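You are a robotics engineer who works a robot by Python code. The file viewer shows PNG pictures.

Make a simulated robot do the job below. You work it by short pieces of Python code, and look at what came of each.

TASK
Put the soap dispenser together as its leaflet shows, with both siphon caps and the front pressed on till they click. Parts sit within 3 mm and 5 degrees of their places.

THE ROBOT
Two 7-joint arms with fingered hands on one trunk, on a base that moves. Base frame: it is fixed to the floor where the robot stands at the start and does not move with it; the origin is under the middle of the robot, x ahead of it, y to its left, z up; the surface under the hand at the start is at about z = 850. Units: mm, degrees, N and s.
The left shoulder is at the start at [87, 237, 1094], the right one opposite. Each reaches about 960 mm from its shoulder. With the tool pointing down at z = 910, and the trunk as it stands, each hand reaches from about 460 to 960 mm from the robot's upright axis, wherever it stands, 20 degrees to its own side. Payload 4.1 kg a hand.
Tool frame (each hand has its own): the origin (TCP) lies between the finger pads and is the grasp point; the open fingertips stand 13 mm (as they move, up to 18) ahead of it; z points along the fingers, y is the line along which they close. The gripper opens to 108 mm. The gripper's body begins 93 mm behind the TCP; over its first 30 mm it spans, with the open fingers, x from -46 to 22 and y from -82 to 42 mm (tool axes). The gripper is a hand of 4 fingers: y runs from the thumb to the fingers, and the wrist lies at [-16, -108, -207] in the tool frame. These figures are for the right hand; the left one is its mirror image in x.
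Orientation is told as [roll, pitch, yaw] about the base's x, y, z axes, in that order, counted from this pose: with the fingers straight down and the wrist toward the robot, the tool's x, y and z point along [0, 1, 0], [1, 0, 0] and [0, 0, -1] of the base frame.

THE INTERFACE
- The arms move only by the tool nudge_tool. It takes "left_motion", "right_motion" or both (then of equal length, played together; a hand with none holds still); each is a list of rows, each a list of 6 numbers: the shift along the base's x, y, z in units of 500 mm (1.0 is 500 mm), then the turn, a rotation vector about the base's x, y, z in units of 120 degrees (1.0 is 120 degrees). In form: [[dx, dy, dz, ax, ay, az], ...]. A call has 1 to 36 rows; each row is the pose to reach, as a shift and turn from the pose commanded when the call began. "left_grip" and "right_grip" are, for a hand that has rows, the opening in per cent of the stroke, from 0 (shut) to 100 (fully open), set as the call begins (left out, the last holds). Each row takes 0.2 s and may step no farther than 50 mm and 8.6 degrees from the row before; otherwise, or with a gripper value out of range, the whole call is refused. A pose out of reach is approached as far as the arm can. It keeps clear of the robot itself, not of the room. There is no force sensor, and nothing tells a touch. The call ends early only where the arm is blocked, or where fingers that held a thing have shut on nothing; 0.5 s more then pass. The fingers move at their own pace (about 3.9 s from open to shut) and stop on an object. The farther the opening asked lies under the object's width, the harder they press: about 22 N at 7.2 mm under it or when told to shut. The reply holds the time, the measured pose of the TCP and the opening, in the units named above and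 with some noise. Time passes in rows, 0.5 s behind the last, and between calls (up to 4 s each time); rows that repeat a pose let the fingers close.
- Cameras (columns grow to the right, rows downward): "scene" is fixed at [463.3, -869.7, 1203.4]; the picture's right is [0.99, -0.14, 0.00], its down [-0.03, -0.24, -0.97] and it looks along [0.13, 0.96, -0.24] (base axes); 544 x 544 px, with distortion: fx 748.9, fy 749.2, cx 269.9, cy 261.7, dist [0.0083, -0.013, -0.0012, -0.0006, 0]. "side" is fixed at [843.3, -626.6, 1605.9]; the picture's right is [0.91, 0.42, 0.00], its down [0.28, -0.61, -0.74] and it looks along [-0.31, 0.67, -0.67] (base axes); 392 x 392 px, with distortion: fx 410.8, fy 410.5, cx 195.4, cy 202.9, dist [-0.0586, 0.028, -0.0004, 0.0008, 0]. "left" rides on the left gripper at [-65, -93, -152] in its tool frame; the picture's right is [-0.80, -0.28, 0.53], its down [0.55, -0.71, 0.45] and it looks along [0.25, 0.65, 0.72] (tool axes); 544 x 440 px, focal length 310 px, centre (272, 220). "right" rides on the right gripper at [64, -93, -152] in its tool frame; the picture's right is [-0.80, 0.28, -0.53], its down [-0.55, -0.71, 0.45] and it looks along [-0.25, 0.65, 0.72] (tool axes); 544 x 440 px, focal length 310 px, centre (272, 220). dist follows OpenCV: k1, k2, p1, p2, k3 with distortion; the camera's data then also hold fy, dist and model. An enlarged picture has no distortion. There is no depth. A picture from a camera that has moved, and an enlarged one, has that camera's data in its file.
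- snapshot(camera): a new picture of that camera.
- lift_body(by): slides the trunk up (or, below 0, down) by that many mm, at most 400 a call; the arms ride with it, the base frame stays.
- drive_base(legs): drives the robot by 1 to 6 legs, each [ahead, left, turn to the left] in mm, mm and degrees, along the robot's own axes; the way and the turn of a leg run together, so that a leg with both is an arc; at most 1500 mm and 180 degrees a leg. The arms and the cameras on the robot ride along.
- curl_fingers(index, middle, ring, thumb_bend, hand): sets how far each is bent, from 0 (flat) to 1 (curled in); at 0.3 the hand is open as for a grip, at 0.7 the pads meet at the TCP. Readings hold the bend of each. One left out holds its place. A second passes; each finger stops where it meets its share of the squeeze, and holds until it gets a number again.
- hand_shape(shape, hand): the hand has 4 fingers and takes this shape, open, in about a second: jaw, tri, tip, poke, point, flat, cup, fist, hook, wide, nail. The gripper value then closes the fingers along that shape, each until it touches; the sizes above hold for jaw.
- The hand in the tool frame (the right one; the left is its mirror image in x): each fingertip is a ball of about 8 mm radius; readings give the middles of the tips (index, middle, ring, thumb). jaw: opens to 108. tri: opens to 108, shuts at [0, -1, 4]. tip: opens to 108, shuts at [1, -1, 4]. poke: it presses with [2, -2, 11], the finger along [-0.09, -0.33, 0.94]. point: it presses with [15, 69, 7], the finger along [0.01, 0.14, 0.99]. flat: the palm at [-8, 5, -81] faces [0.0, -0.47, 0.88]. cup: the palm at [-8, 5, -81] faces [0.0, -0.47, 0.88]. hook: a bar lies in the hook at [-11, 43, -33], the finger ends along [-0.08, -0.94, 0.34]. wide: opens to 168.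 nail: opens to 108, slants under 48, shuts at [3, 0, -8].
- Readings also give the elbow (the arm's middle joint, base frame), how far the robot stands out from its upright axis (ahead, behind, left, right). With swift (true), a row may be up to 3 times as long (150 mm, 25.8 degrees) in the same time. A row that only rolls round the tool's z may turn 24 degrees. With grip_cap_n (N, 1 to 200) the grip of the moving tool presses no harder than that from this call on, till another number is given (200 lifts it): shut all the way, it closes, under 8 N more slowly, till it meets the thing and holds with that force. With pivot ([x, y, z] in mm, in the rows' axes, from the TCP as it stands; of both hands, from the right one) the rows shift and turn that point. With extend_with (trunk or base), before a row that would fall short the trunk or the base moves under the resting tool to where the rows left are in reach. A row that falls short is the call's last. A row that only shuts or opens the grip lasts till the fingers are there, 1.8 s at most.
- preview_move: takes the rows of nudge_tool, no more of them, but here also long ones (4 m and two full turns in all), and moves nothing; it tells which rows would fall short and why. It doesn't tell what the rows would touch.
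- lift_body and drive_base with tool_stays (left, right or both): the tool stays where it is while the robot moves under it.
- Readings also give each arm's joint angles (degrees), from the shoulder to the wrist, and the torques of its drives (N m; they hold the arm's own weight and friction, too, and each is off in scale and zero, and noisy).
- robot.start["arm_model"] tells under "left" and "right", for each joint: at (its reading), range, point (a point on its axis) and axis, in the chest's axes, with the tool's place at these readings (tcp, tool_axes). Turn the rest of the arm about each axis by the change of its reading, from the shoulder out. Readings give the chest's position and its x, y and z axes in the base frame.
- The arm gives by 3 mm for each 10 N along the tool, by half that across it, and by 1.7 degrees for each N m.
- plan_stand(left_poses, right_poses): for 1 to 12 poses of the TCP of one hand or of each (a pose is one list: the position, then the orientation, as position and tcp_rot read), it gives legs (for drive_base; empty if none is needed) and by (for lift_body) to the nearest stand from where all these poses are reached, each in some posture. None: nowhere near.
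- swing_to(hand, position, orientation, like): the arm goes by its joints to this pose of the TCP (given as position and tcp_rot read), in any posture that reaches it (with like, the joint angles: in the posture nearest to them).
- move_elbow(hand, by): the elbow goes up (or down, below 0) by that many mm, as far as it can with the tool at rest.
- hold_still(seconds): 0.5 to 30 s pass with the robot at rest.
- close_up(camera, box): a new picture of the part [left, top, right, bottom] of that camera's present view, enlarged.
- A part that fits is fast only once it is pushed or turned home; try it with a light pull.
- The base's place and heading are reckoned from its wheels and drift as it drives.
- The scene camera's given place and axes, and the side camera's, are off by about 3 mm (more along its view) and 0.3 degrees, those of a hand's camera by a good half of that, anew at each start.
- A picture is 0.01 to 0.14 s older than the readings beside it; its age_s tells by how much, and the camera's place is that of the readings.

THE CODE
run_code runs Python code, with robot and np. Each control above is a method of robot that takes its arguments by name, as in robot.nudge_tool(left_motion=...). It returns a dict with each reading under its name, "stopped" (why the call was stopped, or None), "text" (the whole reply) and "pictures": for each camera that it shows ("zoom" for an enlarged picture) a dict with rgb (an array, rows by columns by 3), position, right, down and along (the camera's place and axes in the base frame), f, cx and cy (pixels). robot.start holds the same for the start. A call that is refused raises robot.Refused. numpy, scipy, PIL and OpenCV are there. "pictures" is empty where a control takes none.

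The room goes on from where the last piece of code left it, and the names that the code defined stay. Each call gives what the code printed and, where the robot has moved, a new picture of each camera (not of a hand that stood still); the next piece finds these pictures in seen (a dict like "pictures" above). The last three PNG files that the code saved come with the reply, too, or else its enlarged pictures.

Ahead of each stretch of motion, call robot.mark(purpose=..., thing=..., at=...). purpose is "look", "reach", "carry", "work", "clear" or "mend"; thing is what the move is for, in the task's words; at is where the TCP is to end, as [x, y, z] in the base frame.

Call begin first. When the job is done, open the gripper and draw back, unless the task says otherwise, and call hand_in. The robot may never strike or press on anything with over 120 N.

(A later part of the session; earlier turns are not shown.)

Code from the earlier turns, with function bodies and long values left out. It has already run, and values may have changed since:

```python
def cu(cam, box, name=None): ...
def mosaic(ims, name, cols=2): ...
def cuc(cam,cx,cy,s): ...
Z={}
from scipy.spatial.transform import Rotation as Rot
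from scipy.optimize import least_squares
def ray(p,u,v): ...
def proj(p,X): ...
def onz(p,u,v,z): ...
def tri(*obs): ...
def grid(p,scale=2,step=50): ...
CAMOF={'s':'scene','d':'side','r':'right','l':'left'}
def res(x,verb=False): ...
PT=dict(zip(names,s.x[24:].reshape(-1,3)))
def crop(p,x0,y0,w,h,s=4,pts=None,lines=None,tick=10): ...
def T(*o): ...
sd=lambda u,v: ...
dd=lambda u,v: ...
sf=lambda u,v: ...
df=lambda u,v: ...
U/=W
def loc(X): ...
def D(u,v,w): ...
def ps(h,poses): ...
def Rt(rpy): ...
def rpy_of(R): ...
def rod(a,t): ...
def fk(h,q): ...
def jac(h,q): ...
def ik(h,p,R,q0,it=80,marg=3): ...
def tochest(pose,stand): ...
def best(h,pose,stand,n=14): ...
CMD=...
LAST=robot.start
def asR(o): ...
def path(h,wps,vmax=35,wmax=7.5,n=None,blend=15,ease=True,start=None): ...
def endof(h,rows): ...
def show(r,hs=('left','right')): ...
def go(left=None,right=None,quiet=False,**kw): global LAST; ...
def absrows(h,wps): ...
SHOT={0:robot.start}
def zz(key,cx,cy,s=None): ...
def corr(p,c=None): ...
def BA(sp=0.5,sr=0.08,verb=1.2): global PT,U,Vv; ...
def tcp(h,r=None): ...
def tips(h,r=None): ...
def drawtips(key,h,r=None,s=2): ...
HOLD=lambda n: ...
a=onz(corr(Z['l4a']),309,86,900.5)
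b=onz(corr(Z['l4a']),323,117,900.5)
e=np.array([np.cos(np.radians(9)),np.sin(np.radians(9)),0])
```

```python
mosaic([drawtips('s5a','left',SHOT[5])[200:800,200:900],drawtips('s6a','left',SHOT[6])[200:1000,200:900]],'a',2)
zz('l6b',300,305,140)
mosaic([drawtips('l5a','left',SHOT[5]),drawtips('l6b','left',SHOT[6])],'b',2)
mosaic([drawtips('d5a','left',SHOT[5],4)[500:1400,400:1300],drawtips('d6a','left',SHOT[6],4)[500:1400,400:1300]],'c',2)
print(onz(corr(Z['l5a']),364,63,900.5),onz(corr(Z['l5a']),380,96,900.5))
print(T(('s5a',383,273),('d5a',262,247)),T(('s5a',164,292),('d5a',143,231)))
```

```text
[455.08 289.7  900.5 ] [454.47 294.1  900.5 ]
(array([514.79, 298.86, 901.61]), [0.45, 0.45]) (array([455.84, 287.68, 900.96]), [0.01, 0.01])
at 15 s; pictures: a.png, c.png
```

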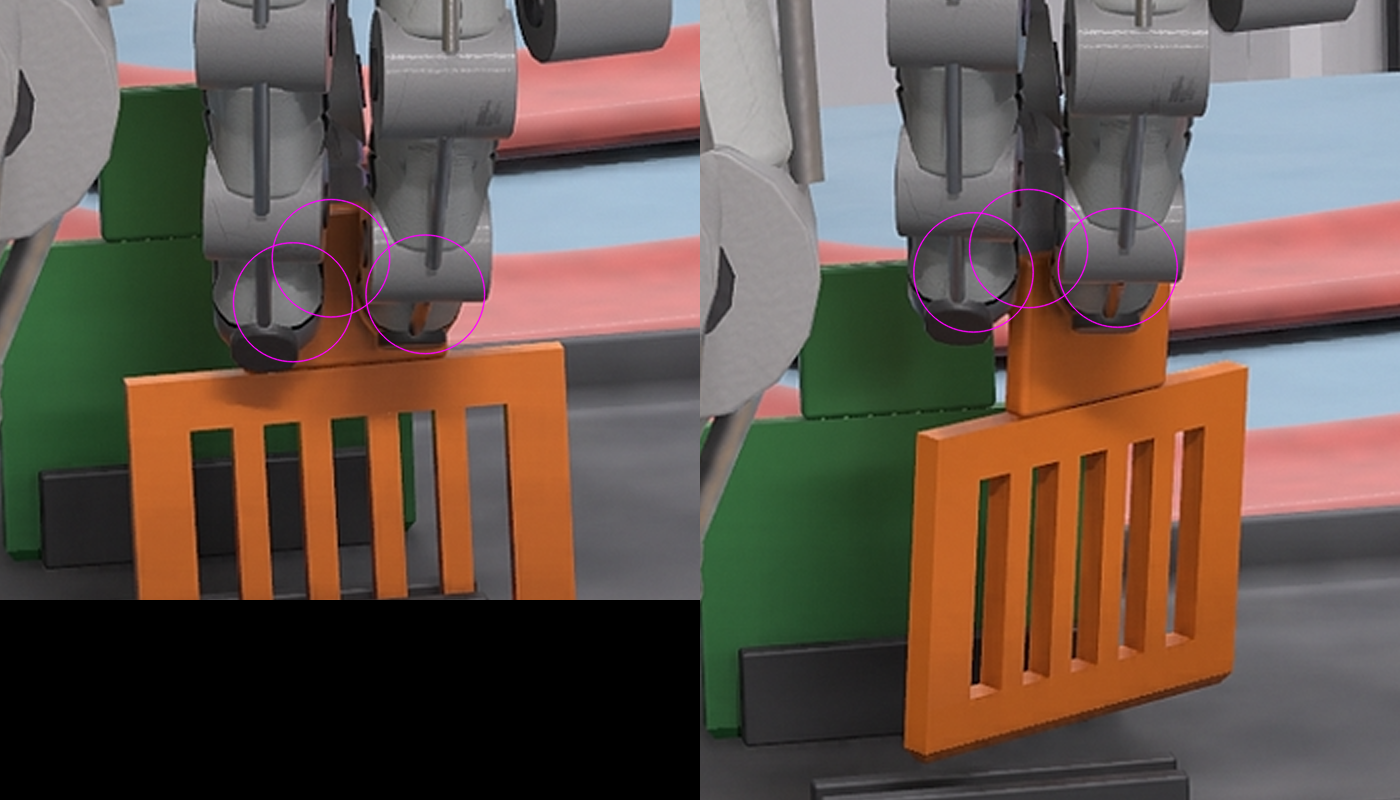

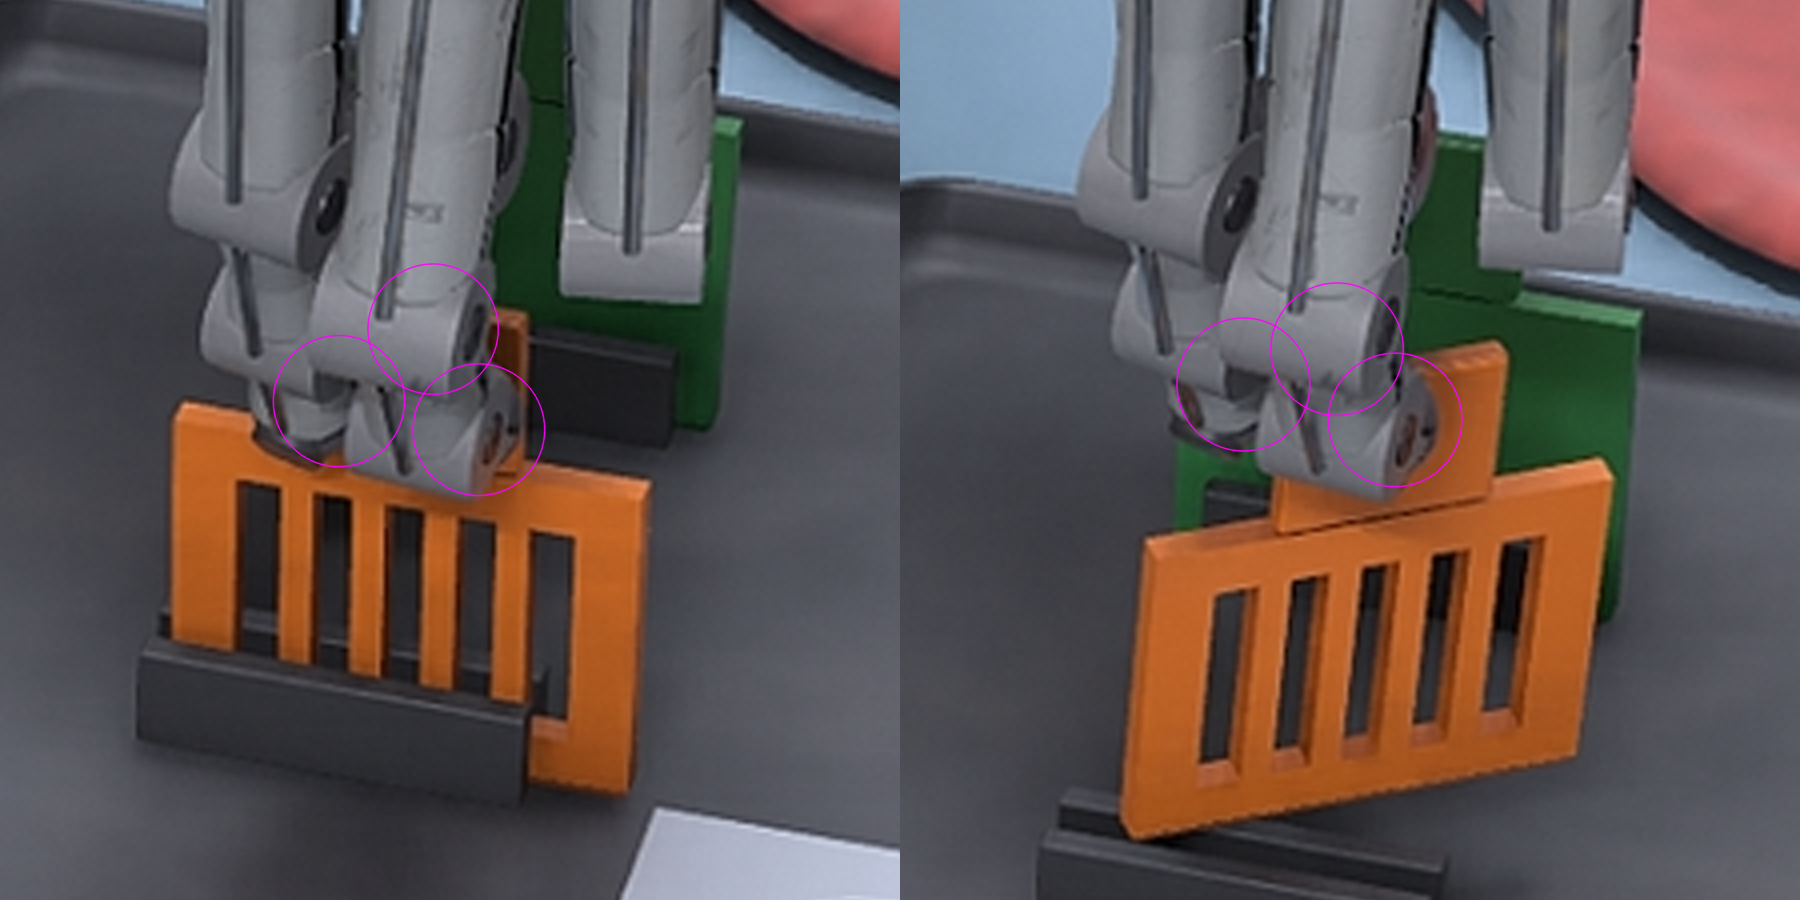

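```python
# divider frame: origin shoulder centre, x along width (+ = tool +x side), y normal toward thumb side (right-handed with z up), z up
WD,TD,HD=29.85,2.0,44.2
def fitpose(obs,p0,rv0,verb=True):
    P={k:corr(Z[k]) for _,k,_,_ in obs}
    def f(x):
        R=Rot.from_euler('xyz',x[3:],degrees=True).as_matrix()
        return np.concatenate([proj(P[k],x[:3]+R@np.array(m))[0]-[u,v] for m,k,u,v in obs])
    s=least_squares(f,np.r_[p0,rv0])
    if verb: print('pose',s.x,'res',s.fun.round(1))
    return s.x[:3],Rot.from_euler('xyz',s.x[3:],degrees=True).as_matrix()
s6=lambda u,v:('s6a',(u-700+200)/2-.25,(v+200)/2-.25)
d6=lambda u,v:('d6a',(u-900+400)/4-.37,(v+500)/4-.37)
obs=[((-WD,-TD,0),*s6(938,437)),((WD,-TD,0),*s6(1248,367)),((-WD,-TD,-HD),*s6(924,754)),((WD,-TD,-HD),*s6(1232,673)),((-WD,TD,0),*s6(918,432)),
((-WD,-TD,0),*d6(1151,553)),((WD,-TD,0),*d6(1613,477)),((-WD,-TD,-HD),*d6(1130,836)),((WD,-TD,-HD),*d6(1577,753))]
po,Ro=fitpose(obs,[490,295,920],[0,0,50])
obs2=[((-WD,-TD,0),'l6a',251,44),((-WD,TD,0),'l6a',275,57),((-WD,TD,-HD),'l6a',437,168)]
po2,Ro2=fitpose(obs+obs2,[490,295,920],[0,0,50])
print('tips in part',(tips('left')-po)@Ro)
p,R=tcp('left');print('part in tool',R.T@(po-p))
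```

```text
pose [490.98 300.49 919.38   4.33   1.46  43.81] res [-0.4  0.2 -0.3 -0.1 -0.2 -0.4 -0.3 -0.7 -0.9 -0.7  2.   1.6  0.6  0.5  0.5  0.7 -0.1  1. ]
pose [491.21 301.79 919.03   4.37   1.49  44.02] res [ 0.8  0.2  0.1 -0.   0.8 -0.4 -0.1 -0.7  0.2 -0.6  3.6  1.   1.9 -0.2  1.9  0.   1.1  0.2  0.4  0.8  1.  -1.3  1.2 -1.4]
tips in part [[-18.41   4.02  19.71]
 [ -3.75  -8.48  20.83]
 [ 15.88  -3.94  95.62]
 [ -5.39   6.69  20.44]]
part in tool [ 6.22 -3.67 24.32]
at 15 s; pictures: none, as the robot has not moved
```

View /workdir/runs/start0/b.png

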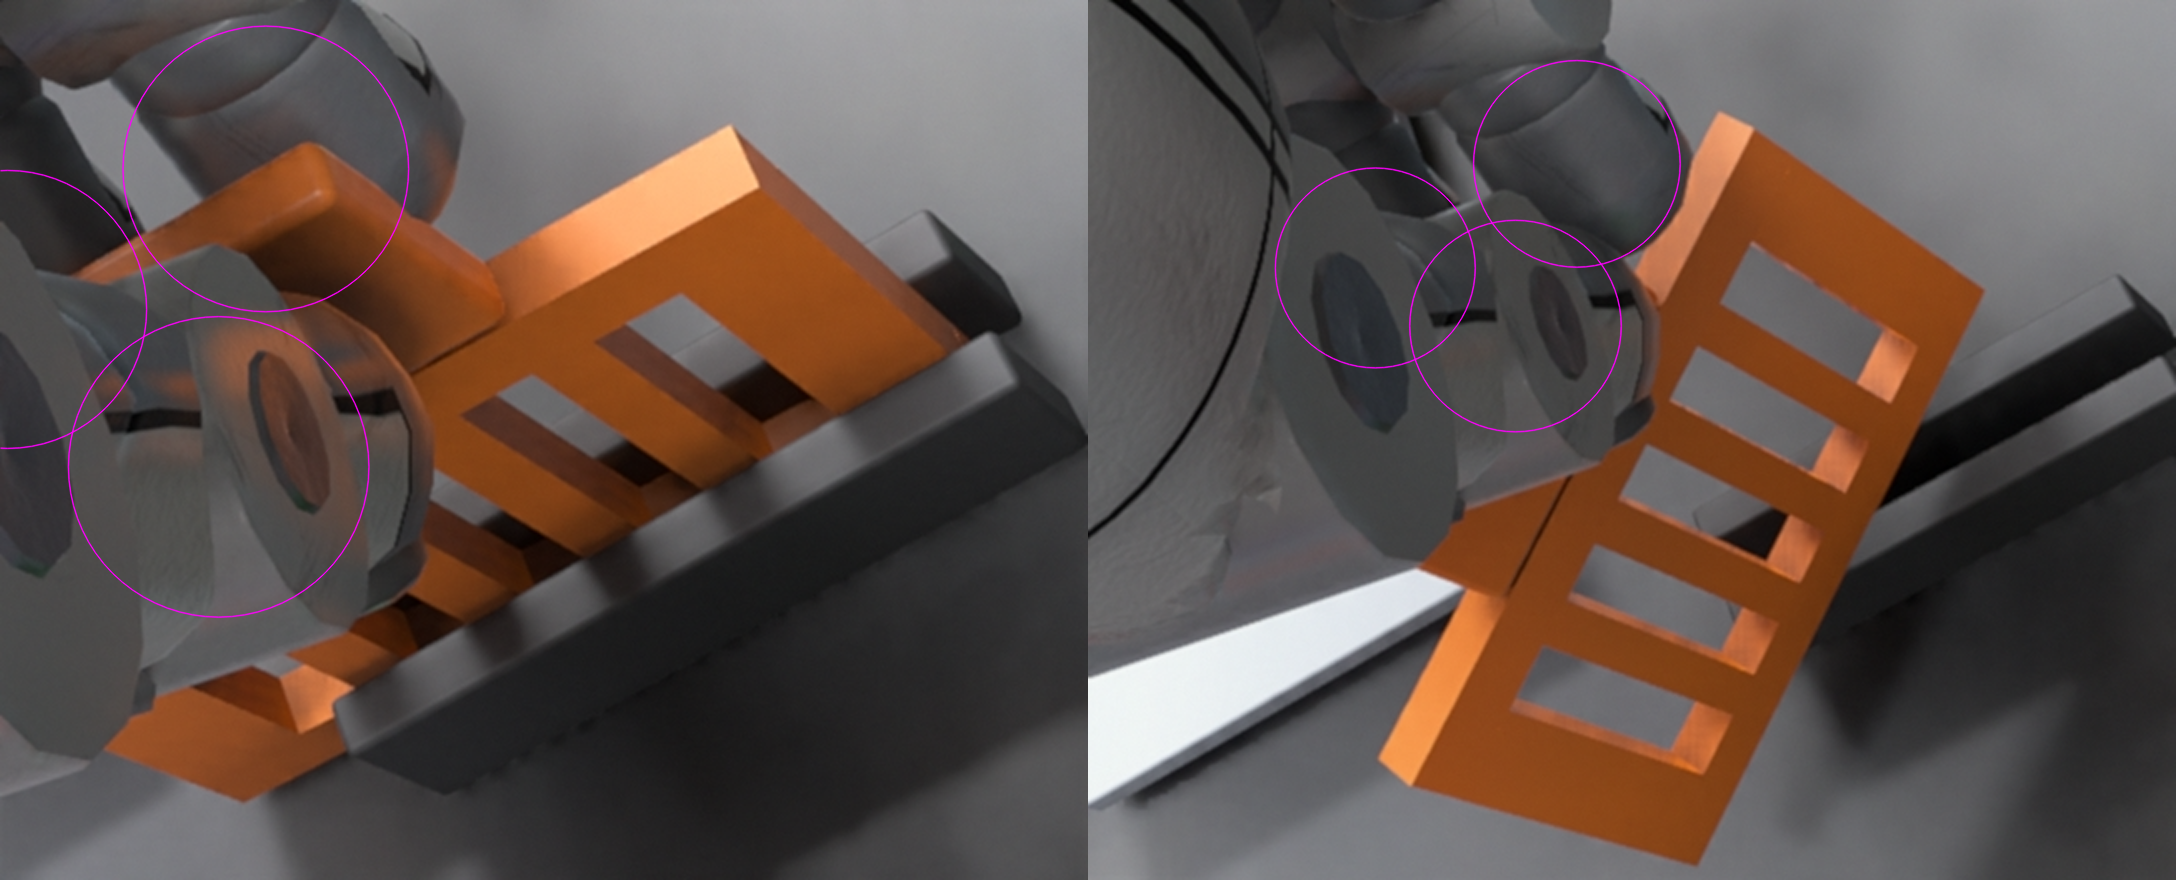

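```python
zz('s6c',186,255,92);zz('l6c',300,305,140)
def omask(p):
    a=p['rgb'].astype(float);return (a[...,0]-a[...,2]>50)&(a[...,1]-a[...,2]>20)
for a,b in [('s6a','s6c'),('l6b','l6c')]:
    ma,mb=omask(Z[a]),omask(Z[b]);print(ma.sum(),mb.sum(),np.argwhere(ma).mean(0),np.argwhere(mb).mean(0),Z[a]['age_s'],Z[b]['age_s'],Z[a]['position'],Z[b]['position'])
print(robot.snapshot(camera='left')['text'])
```

```text
28772 28749 [366.08 286.72] [366.08 286.72] 0.076 0.076 [ 463.3 -869.7 1203.4] [ 463.3 -869.7 1203.4]
42021 42045 [261.17 298.2 ] [261.17 298.2 ] 0.023 0.023 [ 407.9  377.6 1095.1] [ 407.9  377.6 1095.1]
taken
at 15 s; pictures: 118_zoom.png, 119_zoom.png
```

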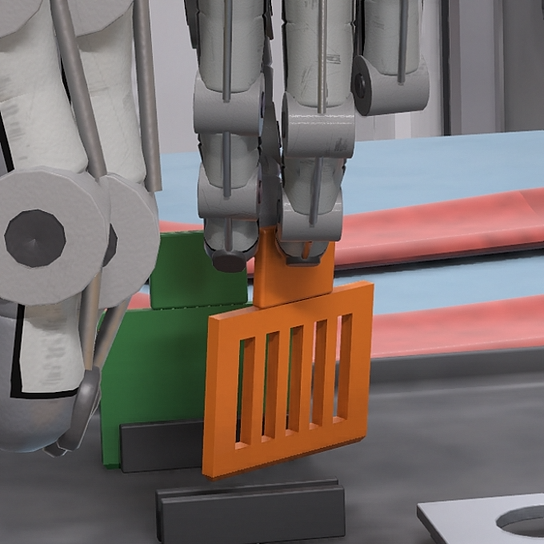

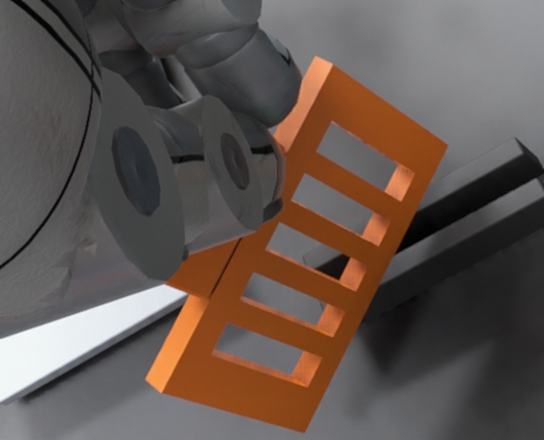

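```python
def Rz(a): return Rot.from_euler('z',a,degrees=True).as_matrix()
def handfor(h,po,Ro,pt,Rt_,usecmd=False):
    p,R=tcp(h)
    if usecmd: p=CMD[h][0]
    dR=Rt_@Ro.T
    return np.array(pt)+dR@(p-po),dR@CMD[h][1]
robot.mark(purpose='mend',thing='orange divider',at=[475,290,925])
pt,Rn=handfor('left',po,Ro,[480,293.6,918],Rz(9));print(pt,rpy_of(Rn))
r=go(path('left',[(pt,Rn)],wmax=8,n=5,ease=False))
SH=7;SHOT[7]=LAST
zz('s7a',184,262,92);zz('d7a',216,145);zz('l7a',310,305,140)
mosaic([crop(Z['s7a'],120,170,300,310,3),crop(Z['d7a'],100,170,200,200,4)],'a',2);mosaic([grid(Z['l7a'])],'b',1)
```

```text
[471.91 294.71 942.01] [   3.67   -2.72 -115.84]
t 16.7 stopped None base [-0.5, 2.0, -0.1] chest [2.5, 0.7, 1087.4]
left [470.6, 294.2, 943.0] [3.6, -2.7, -115.9] cmd [471.91 294.71 942.01] [   3.67   -2.72 -115.84] open 0.0 tri
   tips [[-9.9, 4.5, 3.9], [10.3, 6.5, 3.8], [27.6, -5.0, -70.3], [-0.7, -5.1, 3.3]] bend [0.71, 0.7, 1.0, 0.71]
   q [36.8, 65.7, -7.1, 118.5, 123.9, -100.5, -55.1] tau [15.98, 12.43, 9.18, 0.63, 0.19, 0.48, -0.15] elbow [261.7, 565.1, 994.8]
at 17 s; pictures: scene, left, side, a.png, b.png
```

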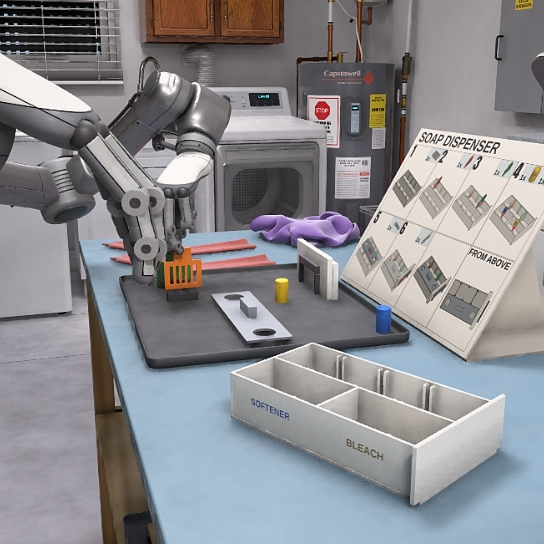

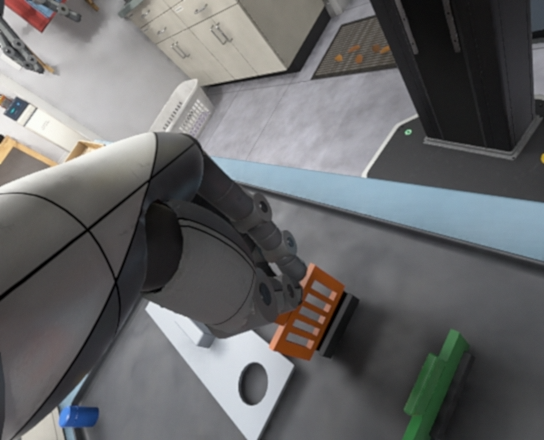

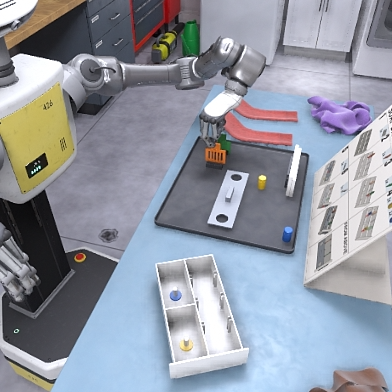

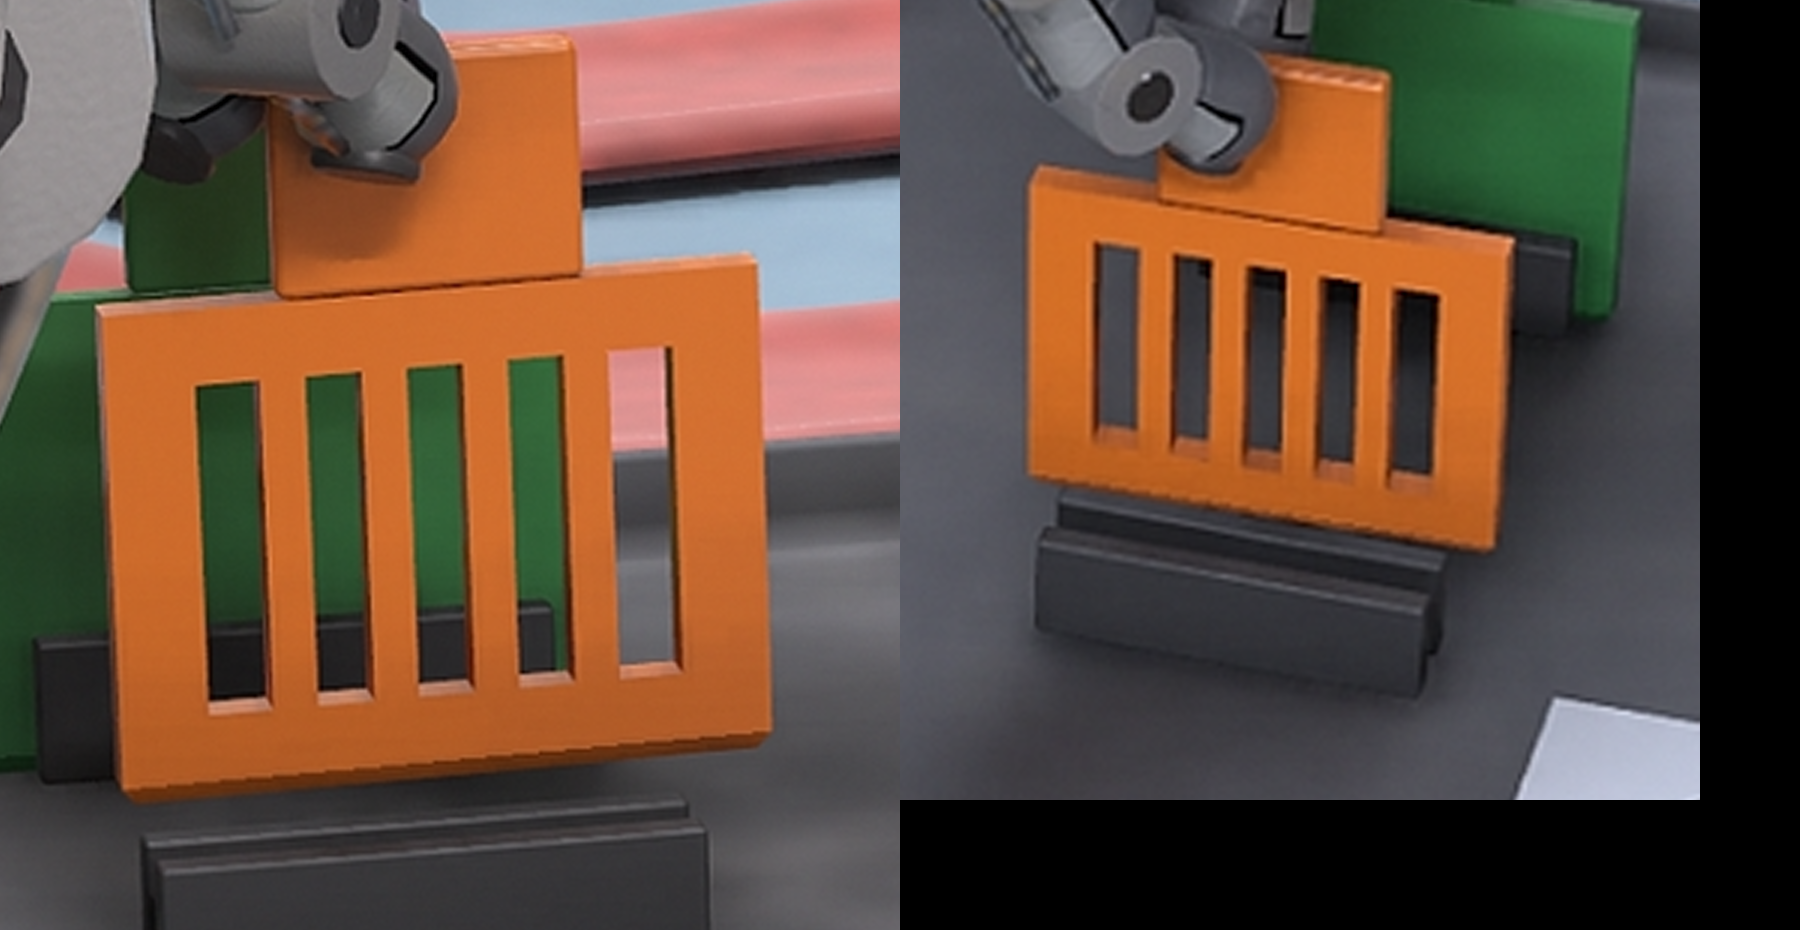

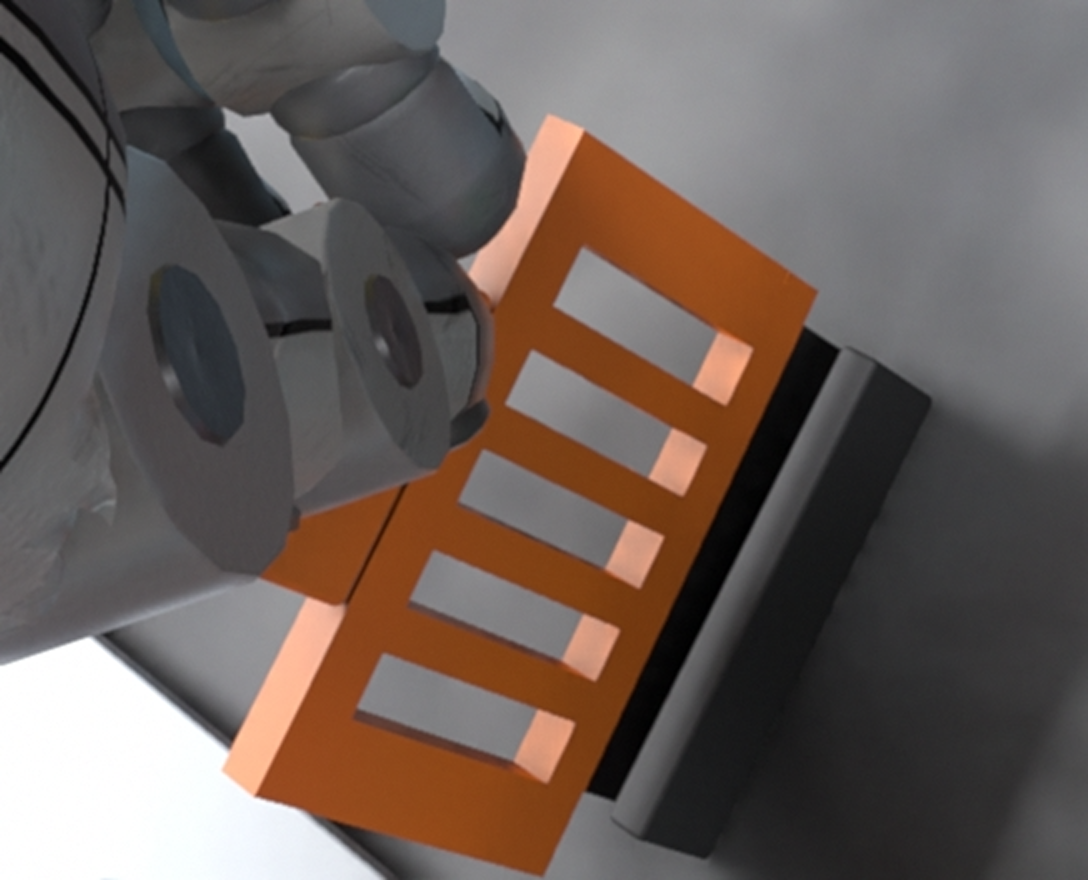

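```python
s7=lambda u,v:('s7a',120+u/3,170+v/3)
d7=lambda u,v:('d7a',100+(u-900)/4,170+v/4)
l7=lambda u,v:('l7a',u/2-.25,v/2-.25)
obs=[((-WD,-TD,0),*s7(103,318)),((WD,-TD,0),*s7(757,266)),((-WD,-TD,-HD),*s7(123,790)),((WD,-TD,-HD),*s7(773,730)),
((-WD,-TD,0),*d7(1030,182)),((WD,-TD,0),*d7(1511,253)),((-WD,-TD,-HD),*d7(1029,476)),((WD,-TD,-HD),*d7(1494,551))]
obs2=[((-WD,-TD,0),*l7(548,114)),((-WD,TD,0),*l7(585,129)),((-WD,TD,-HD),*l7(818,292)),((WD,TD,-HD),*l7(542,877)),((WD,TD,0),*l7(255,796)),((WD,-TD,0),*l7(222,770))]
po,Ro=fitpose(obs,[480,295,920],[0,0,9])
po2,Ro2=fitpose(obs2,[480,295,920],[0,0,9])
po3,Ro3=fitpose(obs+obs2,[480,295,920],[0,0,9])
zr=PT['A'][2]-1.8
for nm,k,u,v in [('r1','r_d1',330,121),('r2','r_d1',366,118),('r5','r_d2',381,88),('r6','r_d2',408,86),('i1','r_d1',381,386),('i2','r_d1',419,379),('r1','r1a',307,109),('r2','r1a',348,120),('r5','r1d',216,99),('r6','r1d',247,107),('i5','r1d',247,257),('i6','r1d',280,264),('i1','r1a',319,288),('i2','r1a',361,297)]:
    print(nm,k,loc(onz(corr(Z[k]),u,v,zr)))
YAWD=np.degrees(np.arctan2(U[1],U[0]));print(YAWD)
pt,Rn=handfor('left',po3,Ro3,D(96.55,49.8,46+7),Rz(YAWD));print(pt,rpy_of(Rn))
p0=CMD['left'][0]
rows=path('left',[(p0+[8,-15,45],[3.7,-2.7,-112]),(pt+[-6,15,22],Rn),(pt,Rn)],vmax=35,blend=18);print(len(rows))
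print(robot.preview_move(left_motion=rows)['text'])
print((np.array(rows)[:,:3]*500+p0).round())
```

```text
pose [479.62 294.12 919.27   0.4   -0.51   9.76] res [-0.7 -0.8  0.1 -1.2 -0.5  0.4 -0.4  0.6  0.9  1.   0.1  1.1  0.4  0.4  0.8 -0.2]
pose [480.85 294.98 918.99   0.58  -0.26  10.09] res [ 0.5  0.2 -0.4  0.  -0.1 -0.3  0.   0.2 -0.3 -0.2  0.2  0.1]
pose [480.54 295.03 919.07   0.55  -0.24  10.11] res [ 3.  -1.3  3.3 -1.   2.3 -0.3  1.9  0.5  3.3  0.8  2.7  1.   2.4 -0.   2.9 -0.6  1.4 -1.4  0.5 -1.6  0.7 -1.8  1.  -1.1  0.8 -1.6  1.2 -1.3]
r1 r_d1 [123.54  45.87  -1.8 ]
r2 r_d1 [123.6   53.87  -1.8 ]
r5 r_d2 [123.43 160.29  -1.8 ]
r6 r_d2 [123.42 168.61  -1.8 ]
i1 r_d1 [69.44 45.6  -1.8 ]
i2 r_d1 [69.55 53.77 -1.8 ]
r1 r1a [123.55  45.6   -1.8 ]
r2 r1a [123.63  53.63  -1.8 ]
r5 r1d [123.43 159.9   -1.8 ]
r6 r1d [123.62 168.1   -1.8 ]
i5 r1d [ 69.25 160.06  -1.8 ]
i6 r1d [ 69.41 168.52  -1.8 ]
i1 r1a [69.11 45.9  -1.8 ]
i2 r1a [69.26 53.77 -1.8 ]
37.22941813097886
[ 618.96 -127.24  979.8 ] [  3.8   -3.31 -88.73]
16
every row is in reach
left fingertips at the last pose, as now bent (base frame): [[609.0, -133.0, 974.0], [629.0, -134.0, 976.0], [641.0, -118.0, 1050.0], [618.0, -122.0, 975.0]]
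[[ 474.  291.  953.]
 [ 479.  281.  974.]
 [ 488.  257.  987.]
 [ 499.  225.  989.]
 [ 510.  192.  990.]
 [ 521.  159.  992.]
 [ 532.  126.  993.]
 [ 543.   94.  994.]
 [ 554.   61.  995.]
 [ 565.   28.  997.]
 [ 576.   -5.  998.]
 [ 588.  -37.  999.]
 [ 599.  -70. 1000.]
 [ 609. -102.  999.]
 [ 616. -120.  988.]
 [ 619. -127.  980.]]
at 17 s; pictures: scene, side
```

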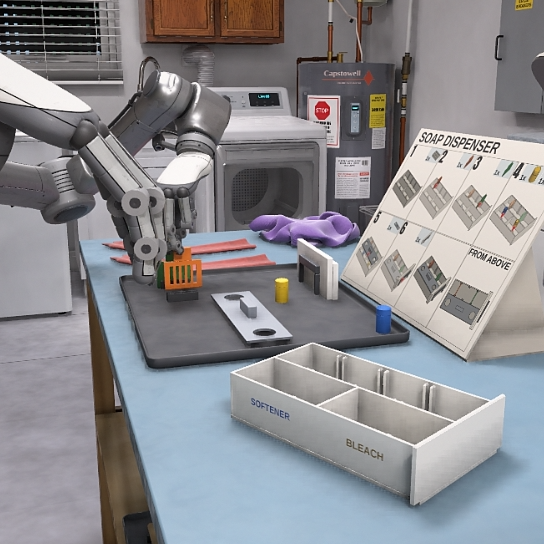

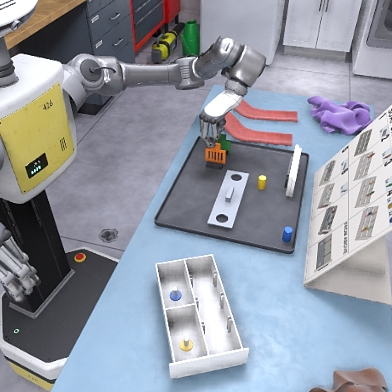

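```python
robot.mark(purpose='carry',thing='orange divider',at=[619,-127,926])
p_,R_=tcp('left');INH=(R_.T@(po2-p_),R_.T@Ro2)
r=go(rows)
SH=8;SHOT[8]=LAST
def zat(key,X,s=None):
    cam=CAMOF[key[0]]
    p=dict(robot.snapshot(camera=cam)['pictures'][cam]);p['cam']=cam;p['shot']=SH
    u,v=proj(corr(p),X)[0]
    if cam=='side':
        x=(u-p['cx'])/p['f'];y=(v-p['cy'])/p['f'];r2=x*x+y*y;k=1-0.0586*r2+0.028*r2*r2;u=p['cx']+x*k*p['f'];v=p['cy']+y*k*p['f']
    return zz(key,u,v,s)
X=D(96.5,49.8,22)
zat('s8a',X,92);zat('d8a',X);zat('r8a',X);zat('l8a',X,150)
mosaic([grid(Z['s8a']),grid(Z['d8a'])],'a',2);mosaic([grid(Z['l8a'])],'b',1);mosaic([grid(Z['r8a'])],'c',1)
```

```text
t 21.1 stopped None base [-0.5, 2.0, -0.1] chest [3.3, -3.0, 1087.1]
left [620.9, -127.1, 978.8] [3.8, -3.2, -88.8] cmd [ 618.96 -127.24  979.8 ] [  3.8   -3.31 -88.73] open 0.0 tri
   tips [[-9.6, 3.7, 4.2], [10.2, 5.9, 4.2], [27.0, -4.8, -70.2], [-0.7, -5.1, 3.3]] bend [0.71, 0.7, 1.0, 0.7]
   q [75.5, 22.1, -43.2, 94.4, 81.6, -77.9, -10.2] tau [25.4, 4.93, 10.48, 2.26, -0.55, 0.89, -0.18] elbow [469.3, 267.2, 1036.2]
at 21 s; pictures: scene, left, side, b.png, c.png
```

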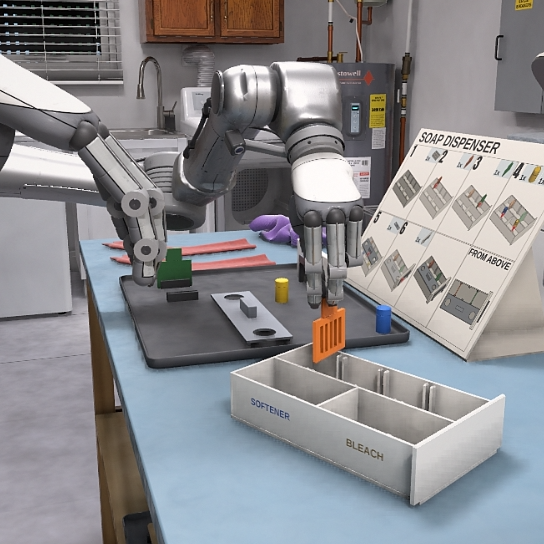

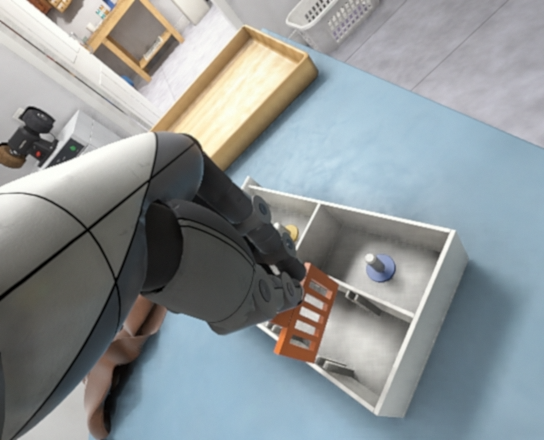

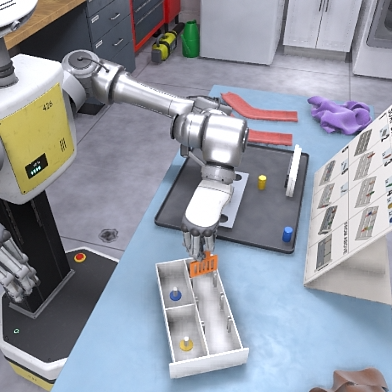

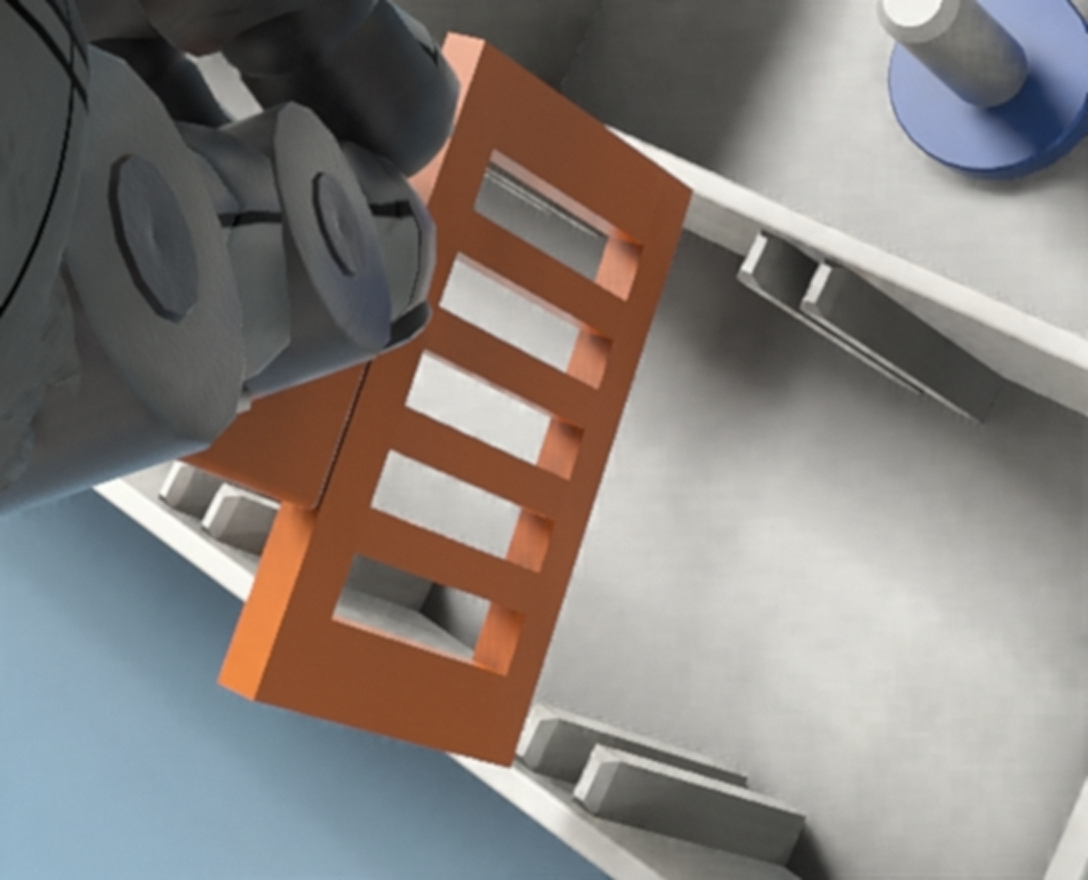

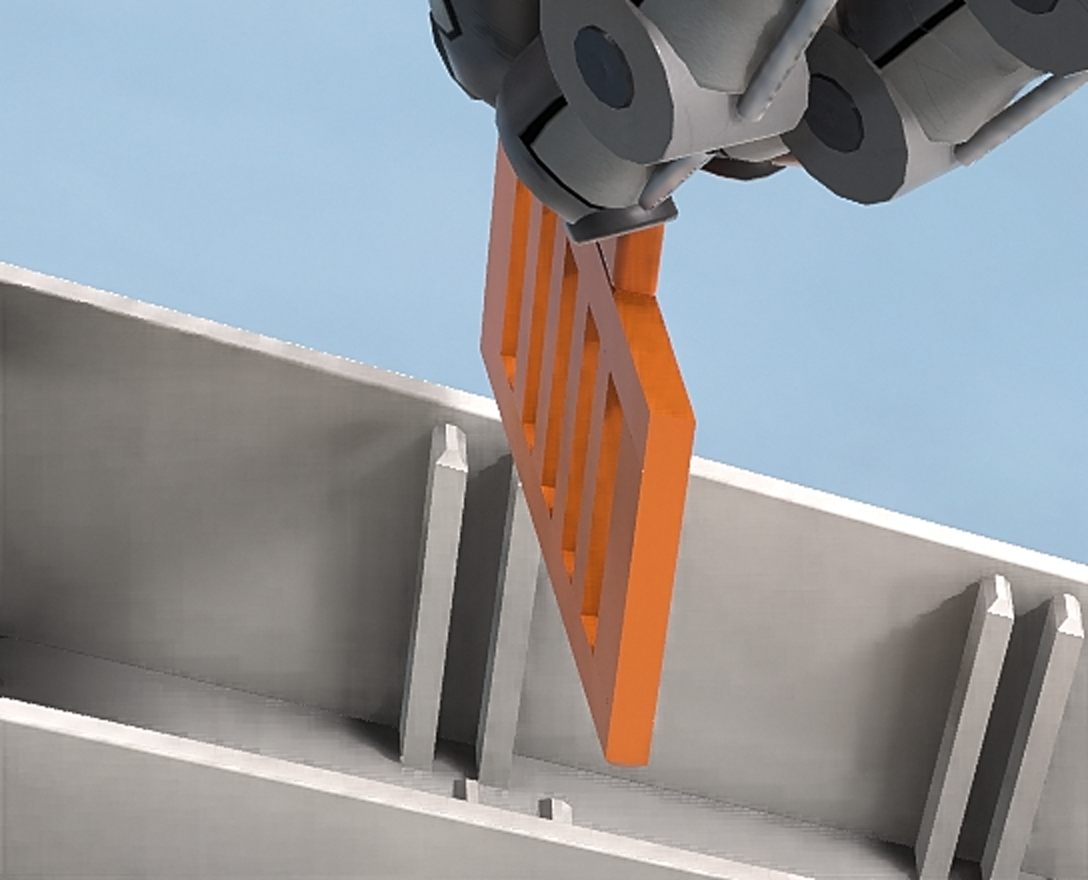

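```python
mosaic([grid(Z['s8a']),grid(Z['d8a'])],'a',2)
zz('l8b',430,245,100);zz('l8c',375,390,100);zz('l8d',270,190,100);zz('r8b',80,125);
zz('r8c',80,75);zz('r8d',195,140)
mosaic([Z['l8b'],Z['l8c'],Z['l8d']],'b',2);mosaic([Z['r8b'],Z['r8c'],Z['r8d']],'c',2)
print(Z['r8b']['position'],Z['r1b']['position'])
for k,ns in [('l8b',['A','Ab']),('l8c',['B']),('l8d',['FLt']),('r8b',['A','Ab','pegB']),('r8c',['B']),('r8d',['FLt','FLb','pegY'])]:
    for n in ns: print(k,n,proj(corr(Z[k]),PT[n]))
```

```text
[ 292.1 -320.1 1234.2] [ 292.6 -319.2 1233.7]
l8b A [[396.51 130.25]]
l8b Ab [[470.64 282.99]]
l8c B [[269.16 343.06]]
l8d FLt [[147.96 142.59]]
r8b A [[ 54.21 186.94]]
r8b Ab [[ 54.95 357.32]]
r8b pegB [[394.2  185.58]]
r8c B [[60.78 11.38]]
r8d FLt [[514.64 294.03]]
r8d FLb [[430.7  408.34]]
r8d pegY [[232.44 188.24]]
at 21 s; pictures: b.png, c.png
```

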